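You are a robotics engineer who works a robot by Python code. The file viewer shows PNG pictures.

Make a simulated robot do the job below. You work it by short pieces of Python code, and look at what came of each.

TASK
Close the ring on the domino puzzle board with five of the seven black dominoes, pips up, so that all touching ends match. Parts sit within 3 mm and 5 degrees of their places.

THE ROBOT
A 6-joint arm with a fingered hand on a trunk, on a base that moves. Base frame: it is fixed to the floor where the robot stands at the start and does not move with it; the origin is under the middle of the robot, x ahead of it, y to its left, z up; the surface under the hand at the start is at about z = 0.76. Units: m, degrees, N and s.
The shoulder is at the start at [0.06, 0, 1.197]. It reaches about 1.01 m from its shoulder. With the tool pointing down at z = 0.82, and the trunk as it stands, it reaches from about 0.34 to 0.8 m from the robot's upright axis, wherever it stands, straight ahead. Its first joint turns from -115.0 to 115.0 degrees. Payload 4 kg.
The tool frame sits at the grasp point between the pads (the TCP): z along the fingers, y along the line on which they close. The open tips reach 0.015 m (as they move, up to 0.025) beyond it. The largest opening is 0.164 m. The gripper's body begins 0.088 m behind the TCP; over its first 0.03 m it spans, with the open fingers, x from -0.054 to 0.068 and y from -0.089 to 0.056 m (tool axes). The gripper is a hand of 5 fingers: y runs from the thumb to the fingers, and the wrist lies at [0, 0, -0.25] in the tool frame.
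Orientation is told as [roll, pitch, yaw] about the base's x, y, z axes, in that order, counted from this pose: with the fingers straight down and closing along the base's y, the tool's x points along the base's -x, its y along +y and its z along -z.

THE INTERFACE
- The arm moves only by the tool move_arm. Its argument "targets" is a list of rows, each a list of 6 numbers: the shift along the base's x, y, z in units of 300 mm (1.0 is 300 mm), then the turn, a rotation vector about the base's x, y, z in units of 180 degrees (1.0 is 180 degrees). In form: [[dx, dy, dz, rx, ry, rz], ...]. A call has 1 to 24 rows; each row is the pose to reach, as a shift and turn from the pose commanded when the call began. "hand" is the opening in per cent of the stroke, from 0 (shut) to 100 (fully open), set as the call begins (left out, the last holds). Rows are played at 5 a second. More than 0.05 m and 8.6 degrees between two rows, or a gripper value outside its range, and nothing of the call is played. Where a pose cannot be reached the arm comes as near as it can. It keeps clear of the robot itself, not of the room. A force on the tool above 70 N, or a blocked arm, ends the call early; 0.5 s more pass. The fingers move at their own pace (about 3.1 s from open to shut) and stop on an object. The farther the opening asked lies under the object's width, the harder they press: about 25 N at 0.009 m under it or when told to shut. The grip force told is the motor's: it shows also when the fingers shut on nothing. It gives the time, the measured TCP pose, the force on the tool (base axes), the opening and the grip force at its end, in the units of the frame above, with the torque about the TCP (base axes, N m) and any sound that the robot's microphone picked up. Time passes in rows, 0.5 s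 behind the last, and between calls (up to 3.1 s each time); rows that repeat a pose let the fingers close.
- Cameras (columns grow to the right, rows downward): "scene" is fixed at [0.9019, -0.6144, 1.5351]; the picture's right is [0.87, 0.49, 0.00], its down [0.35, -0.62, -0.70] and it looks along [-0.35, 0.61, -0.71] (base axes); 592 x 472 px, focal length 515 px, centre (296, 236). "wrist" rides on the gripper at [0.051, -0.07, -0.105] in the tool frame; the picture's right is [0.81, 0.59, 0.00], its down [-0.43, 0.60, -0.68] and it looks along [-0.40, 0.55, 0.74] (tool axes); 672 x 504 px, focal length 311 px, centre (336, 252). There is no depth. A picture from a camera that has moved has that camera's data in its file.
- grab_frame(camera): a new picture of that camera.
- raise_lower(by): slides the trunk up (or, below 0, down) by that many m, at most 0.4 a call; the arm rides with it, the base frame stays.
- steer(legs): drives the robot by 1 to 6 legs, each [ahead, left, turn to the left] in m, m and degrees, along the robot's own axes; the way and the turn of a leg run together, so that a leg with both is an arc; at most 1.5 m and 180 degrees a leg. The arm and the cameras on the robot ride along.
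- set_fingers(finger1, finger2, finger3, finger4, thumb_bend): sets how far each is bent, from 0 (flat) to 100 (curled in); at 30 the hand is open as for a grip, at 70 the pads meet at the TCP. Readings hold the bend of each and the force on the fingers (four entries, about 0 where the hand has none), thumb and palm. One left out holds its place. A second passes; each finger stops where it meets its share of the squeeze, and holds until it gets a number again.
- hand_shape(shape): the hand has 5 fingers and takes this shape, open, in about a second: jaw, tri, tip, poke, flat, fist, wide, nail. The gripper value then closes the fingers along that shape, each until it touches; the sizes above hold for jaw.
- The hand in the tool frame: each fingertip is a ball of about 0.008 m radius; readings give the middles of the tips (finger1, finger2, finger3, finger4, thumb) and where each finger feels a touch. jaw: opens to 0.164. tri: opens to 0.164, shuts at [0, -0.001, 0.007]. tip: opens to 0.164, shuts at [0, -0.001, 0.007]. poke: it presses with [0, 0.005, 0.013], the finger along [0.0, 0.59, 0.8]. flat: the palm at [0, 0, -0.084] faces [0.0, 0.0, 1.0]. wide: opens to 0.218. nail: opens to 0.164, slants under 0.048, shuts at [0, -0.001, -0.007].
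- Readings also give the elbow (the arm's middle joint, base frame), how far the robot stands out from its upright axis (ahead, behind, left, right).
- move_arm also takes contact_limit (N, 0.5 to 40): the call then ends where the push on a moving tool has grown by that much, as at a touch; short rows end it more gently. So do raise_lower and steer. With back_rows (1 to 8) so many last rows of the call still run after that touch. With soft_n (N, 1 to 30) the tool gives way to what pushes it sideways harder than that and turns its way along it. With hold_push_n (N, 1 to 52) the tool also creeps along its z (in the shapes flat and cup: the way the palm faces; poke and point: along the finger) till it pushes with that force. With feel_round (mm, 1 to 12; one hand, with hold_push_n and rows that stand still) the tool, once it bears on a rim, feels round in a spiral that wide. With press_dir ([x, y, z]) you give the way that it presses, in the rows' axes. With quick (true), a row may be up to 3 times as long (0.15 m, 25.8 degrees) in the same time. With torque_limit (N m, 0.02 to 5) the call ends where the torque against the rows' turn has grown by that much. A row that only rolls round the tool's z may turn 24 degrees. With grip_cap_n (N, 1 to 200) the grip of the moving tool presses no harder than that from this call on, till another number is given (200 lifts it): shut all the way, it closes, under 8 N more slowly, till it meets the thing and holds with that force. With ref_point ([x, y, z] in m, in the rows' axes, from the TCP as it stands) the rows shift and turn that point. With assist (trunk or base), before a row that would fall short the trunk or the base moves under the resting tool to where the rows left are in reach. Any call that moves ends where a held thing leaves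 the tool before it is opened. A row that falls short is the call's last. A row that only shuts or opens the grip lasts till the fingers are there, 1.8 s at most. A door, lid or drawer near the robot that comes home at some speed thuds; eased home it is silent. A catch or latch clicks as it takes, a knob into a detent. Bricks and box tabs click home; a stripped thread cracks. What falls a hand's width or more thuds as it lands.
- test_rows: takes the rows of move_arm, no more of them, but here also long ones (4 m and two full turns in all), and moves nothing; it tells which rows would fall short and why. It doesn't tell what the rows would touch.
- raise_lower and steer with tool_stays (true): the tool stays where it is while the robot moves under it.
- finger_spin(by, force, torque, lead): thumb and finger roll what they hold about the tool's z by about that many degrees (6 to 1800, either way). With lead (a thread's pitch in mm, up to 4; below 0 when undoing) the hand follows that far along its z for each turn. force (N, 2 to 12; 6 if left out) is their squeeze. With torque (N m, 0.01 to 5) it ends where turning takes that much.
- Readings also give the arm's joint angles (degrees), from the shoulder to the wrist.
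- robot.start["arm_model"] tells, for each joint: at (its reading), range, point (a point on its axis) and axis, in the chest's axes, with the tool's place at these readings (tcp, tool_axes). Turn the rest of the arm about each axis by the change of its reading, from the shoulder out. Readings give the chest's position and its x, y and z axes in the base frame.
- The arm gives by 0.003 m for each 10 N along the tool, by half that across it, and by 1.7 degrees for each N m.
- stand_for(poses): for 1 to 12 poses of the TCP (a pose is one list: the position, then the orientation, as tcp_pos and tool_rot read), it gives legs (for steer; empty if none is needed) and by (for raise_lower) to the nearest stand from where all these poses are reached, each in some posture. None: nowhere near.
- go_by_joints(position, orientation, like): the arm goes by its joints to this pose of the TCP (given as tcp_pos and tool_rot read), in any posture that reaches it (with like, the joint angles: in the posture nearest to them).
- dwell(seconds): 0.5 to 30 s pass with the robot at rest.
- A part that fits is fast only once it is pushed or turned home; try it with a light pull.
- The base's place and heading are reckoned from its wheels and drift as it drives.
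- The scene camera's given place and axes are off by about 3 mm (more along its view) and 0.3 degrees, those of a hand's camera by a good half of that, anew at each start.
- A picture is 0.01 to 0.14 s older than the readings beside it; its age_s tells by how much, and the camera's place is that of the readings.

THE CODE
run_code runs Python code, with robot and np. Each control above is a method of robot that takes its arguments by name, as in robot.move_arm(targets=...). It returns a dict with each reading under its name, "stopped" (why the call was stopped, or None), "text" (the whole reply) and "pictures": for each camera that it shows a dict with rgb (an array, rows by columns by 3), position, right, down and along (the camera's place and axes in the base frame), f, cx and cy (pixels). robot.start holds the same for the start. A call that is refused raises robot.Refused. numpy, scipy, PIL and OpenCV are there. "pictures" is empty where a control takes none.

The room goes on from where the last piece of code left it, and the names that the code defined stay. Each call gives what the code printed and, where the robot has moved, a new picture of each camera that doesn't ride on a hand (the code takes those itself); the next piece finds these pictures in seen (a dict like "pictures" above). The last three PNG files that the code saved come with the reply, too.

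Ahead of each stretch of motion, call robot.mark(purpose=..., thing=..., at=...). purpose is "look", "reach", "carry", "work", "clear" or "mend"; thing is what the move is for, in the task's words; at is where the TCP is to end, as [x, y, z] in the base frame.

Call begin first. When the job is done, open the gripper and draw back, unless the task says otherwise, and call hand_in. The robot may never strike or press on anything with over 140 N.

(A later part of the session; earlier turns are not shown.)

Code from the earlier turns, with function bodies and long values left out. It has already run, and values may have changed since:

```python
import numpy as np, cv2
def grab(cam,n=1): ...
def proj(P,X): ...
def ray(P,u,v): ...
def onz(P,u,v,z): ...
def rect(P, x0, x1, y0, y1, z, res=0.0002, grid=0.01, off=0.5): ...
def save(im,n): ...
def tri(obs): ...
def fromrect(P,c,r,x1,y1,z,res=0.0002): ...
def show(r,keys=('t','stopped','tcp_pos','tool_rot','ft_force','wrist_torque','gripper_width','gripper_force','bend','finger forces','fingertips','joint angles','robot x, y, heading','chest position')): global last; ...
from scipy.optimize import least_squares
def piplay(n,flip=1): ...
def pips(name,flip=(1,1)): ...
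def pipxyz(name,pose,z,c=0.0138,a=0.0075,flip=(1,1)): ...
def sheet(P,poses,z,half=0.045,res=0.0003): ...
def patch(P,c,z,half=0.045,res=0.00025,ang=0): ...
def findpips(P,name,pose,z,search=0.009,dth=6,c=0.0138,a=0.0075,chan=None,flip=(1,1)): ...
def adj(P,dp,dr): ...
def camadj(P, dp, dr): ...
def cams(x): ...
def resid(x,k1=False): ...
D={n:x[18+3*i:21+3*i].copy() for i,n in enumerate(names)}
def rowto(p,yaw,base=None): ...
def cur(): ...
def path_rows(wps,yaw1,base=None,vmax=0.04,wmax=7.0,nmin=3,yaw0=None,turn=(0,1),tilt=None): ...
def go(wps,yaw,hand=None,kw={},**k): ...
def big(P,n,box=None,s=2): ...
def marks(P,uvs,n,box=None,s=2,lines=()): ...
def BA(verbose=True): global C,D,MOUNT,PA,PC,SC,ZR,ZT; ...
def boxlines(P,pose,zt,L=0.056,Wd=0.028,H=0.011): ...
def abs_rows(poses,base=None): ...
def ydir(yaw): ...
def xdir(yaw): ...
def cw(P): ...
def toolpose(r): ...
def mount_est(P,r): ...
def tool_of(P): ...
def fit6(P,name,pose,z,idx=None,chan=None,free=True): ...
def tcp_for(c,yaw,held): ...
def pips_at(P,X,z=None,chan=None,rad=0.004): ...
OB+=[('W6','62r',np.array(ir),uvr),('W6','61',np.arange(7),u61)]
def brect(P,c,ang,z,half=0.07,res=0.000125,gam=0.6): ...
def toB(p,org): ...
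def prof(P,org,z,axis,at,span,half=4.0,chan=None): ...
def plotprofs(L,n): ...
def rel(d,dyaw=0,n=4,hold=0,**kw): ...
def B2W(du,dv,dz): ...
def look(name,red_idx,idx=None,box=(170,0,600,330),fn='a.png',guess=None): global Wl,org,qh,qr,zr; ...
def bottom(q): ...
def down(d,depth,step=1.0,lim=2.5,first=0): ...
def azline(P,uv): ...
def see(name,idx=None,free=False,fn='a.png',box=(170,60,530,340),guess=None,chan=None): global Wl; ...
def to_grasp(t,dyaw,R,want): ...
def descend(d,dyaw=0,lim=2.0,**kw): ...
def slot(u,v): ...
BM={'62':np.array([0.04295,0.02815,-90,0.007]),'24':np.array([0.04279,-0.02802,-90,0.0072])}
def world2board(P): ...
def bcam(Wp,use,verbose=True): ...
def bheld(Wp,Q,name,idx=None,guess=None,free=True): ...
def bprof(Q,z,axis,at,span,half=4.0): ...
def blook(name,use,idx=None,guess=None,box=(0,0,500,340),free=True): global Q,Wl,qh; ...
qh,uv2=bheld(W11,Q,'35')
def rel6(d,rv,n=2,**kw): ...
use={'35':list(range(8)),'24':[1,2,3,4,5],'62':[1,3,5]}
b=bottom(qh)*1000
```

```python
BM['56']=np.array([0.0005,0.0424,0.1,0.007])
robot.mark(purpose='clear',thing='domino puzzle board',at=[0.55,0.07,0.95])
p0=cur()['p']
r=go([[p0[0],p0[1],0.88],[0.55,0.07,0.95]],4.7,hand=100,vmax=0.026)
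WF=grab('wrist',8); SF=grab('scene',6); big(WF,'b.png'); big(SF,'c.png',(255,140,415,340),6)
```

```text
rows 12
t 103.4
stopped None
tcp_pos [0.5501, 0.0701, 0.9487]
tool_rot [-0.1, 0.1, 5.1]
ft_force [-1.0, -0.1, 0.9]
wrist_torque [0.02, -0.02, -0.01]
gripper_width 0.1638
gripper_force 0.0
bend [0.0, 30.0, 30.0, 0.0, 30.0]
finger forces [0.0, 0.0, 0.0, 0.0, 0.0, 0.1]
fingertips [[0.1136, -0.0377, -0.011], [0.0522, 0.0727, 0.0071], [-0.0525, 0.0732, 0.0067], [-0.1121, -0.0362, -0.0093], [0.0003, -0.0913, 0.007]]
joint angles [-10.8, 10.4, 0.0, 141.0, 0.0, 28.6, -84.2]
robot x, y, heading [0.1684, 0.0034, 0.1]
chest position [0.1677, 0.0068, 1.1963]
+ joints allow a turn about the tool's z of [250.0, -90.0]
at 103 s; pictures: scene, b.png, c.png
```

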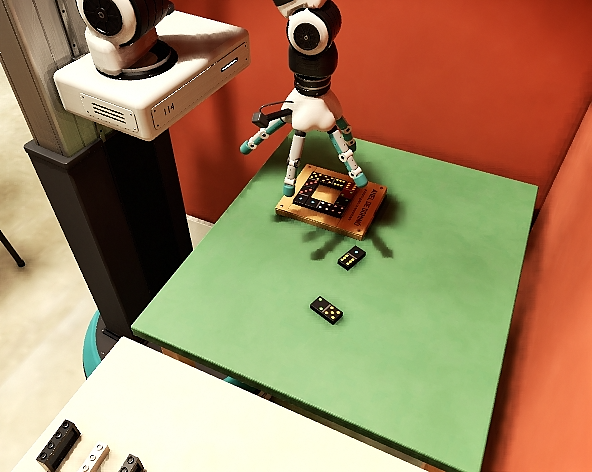

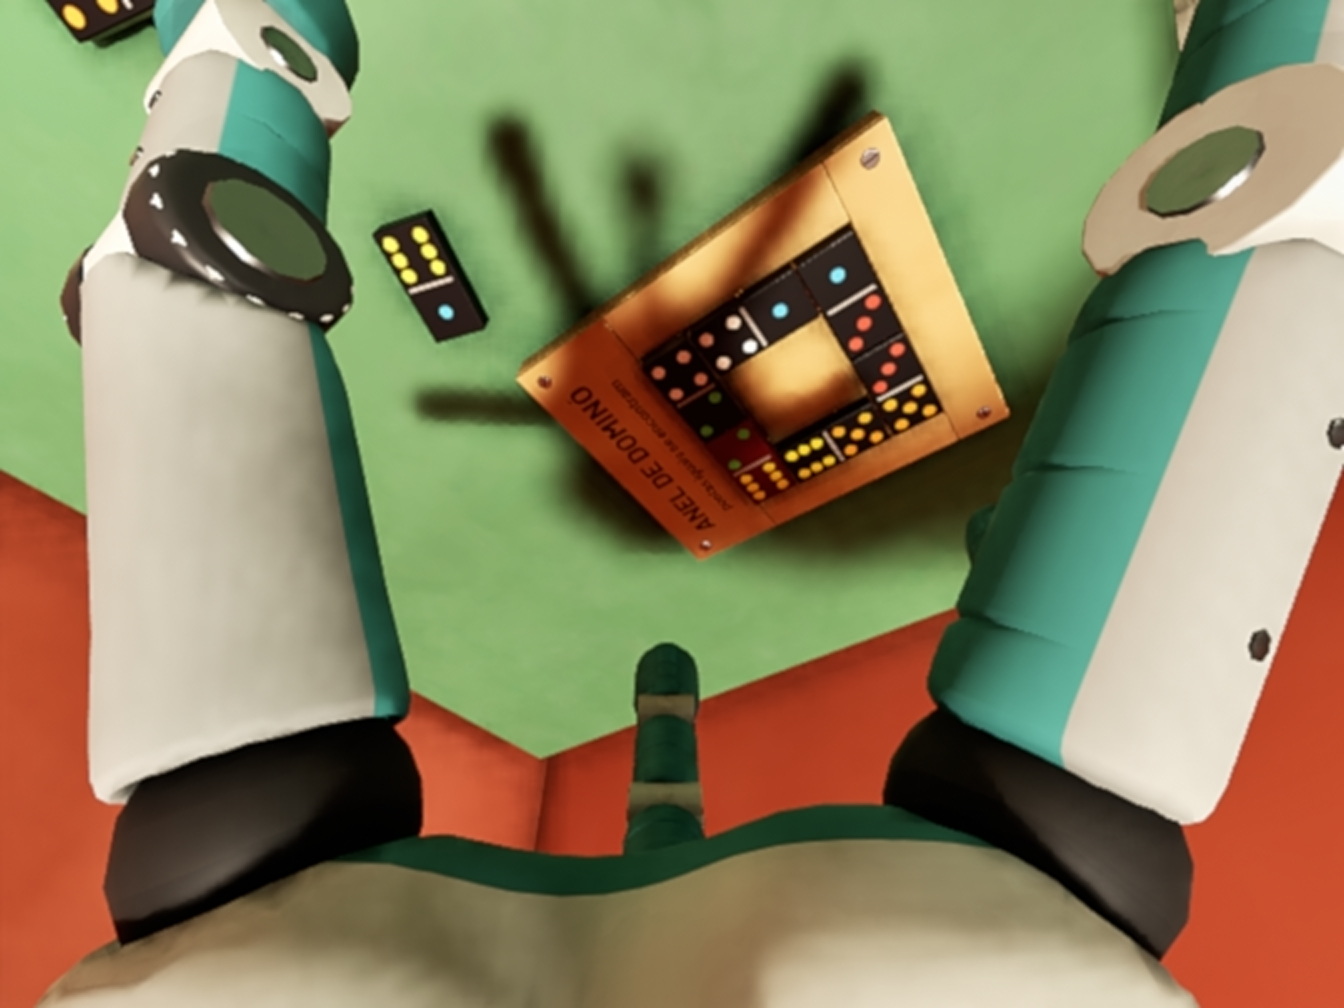

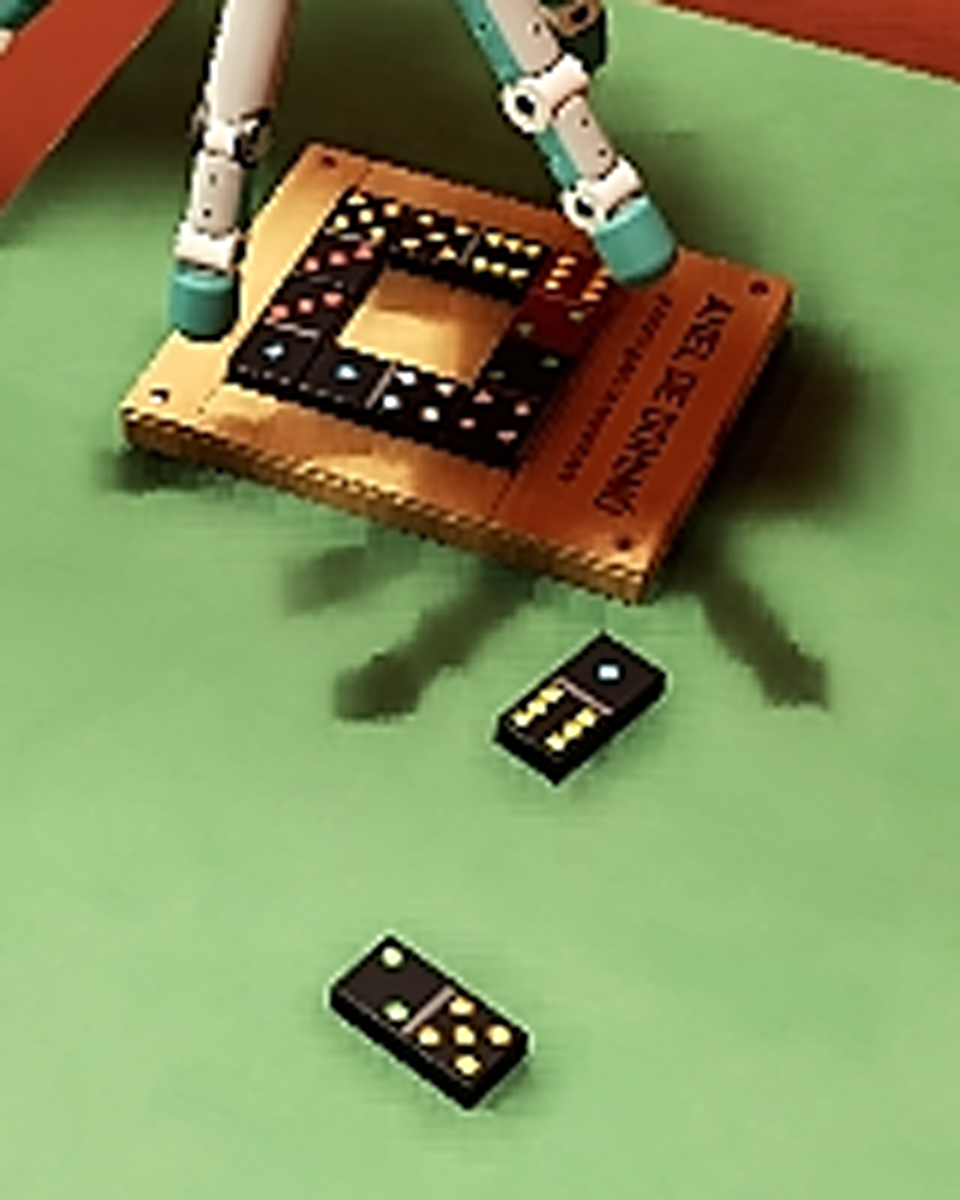

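```python
allu={n:list(range(int(n[0])+int(n[1]))) for n in BM}
QF,uv=bcam(WF,allu,verbose=False)
nom={'24':(42.8,-28.9,-90),'41':(0,-43.15,180),'13':(-42.8,-28.9,90),'35':(-42.8,28.2,90),'56':(0,42.45,0),'62':(42.8,28.2,-90)}
for n in nom:
    X0=pipxyz(n,[0,0,0],0,PC,PA); u=pips_at(QF,pipxyz(n,BM[n][:3],0.007,PC,PA),chan=1 if n=='62' else None)
    s=least_squares(lambda k:(proj(QF,pipxyz(n,k,0.007,PC,PA))-u).ravel(),BM[n][:3],x_scale=[.001,.001,1])
    print(n,'off mm',(s.x[:2]*1000-nom[n][:2]).round(2),'deg',round(s.x[2]-nom[n][2],2),'res px',np.abs(s.fun).max().round(2))
save(brect(QF,[0,0],0,0.007,half=0.075,res=0.00014),'a.png')
for n in('25','61'):
    uv,_=findpips(camadj(SF,*SC),n,D[n],ZT); print(n,'moved px',np.abs(uv-[o[3] for o in OB if o[0]=='S0' and o[1]==n][0]).max().round(2))
```

```text
24 off mm [0.09 0.92] deg -0.22 res px 0.06
41 off mm [-0.05  0.07] deg 0.04 res px 0.17
13 off mm [0.38 0.02] deg 0.06 res px 0.05
35 off mm [0.41 0.14] deg 0.21 res px 0.11
56 off mm [ 0.4  -0.08] deg 0.23 res px 0.18
62 off mm [ 0.43 -0.08] deg -0.21 res px 0.18
25 moved px 0.01
61 moved px 0.23
at 103 s; pictures: a.png
```

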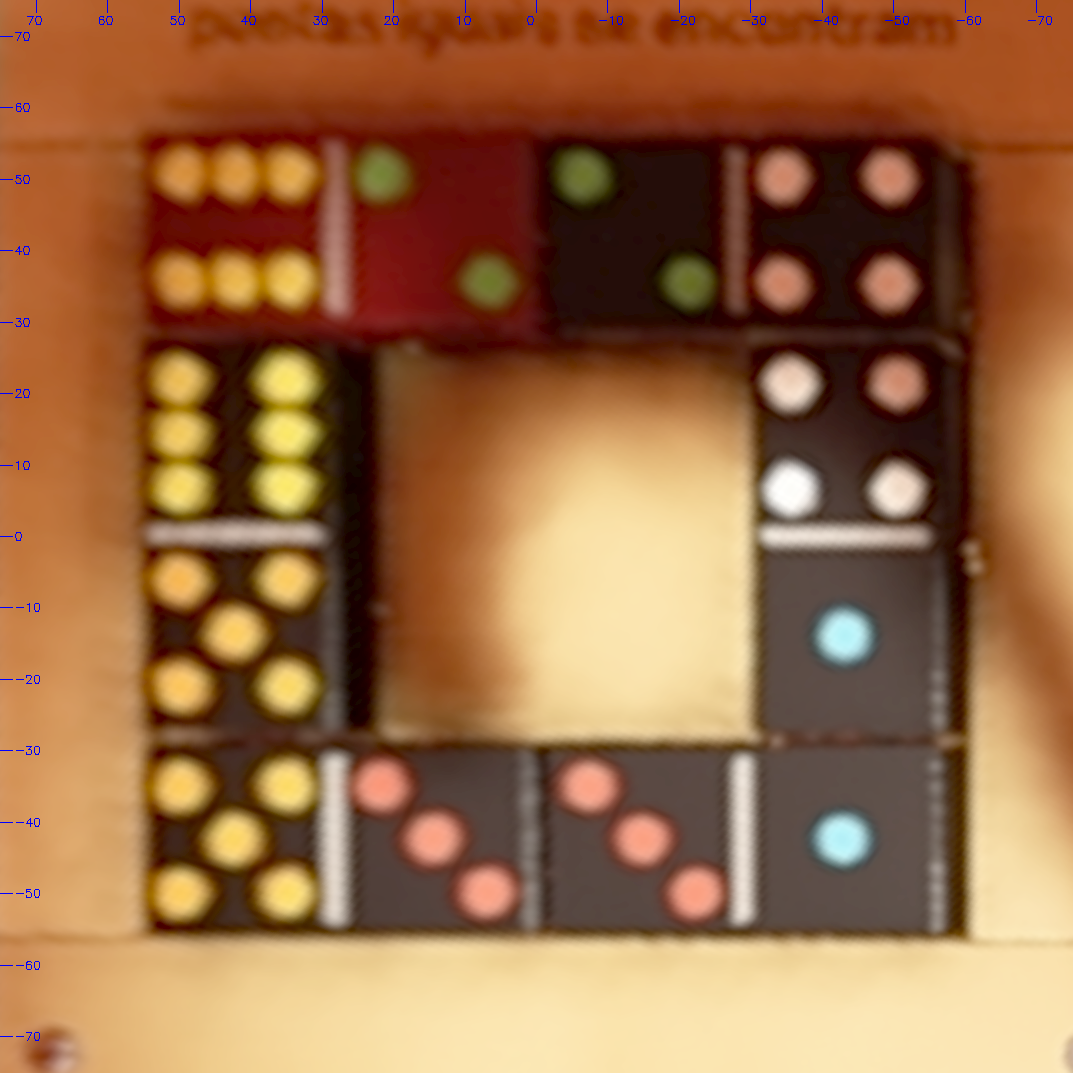

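Request:
hand_in()

```text
Handed in.
```

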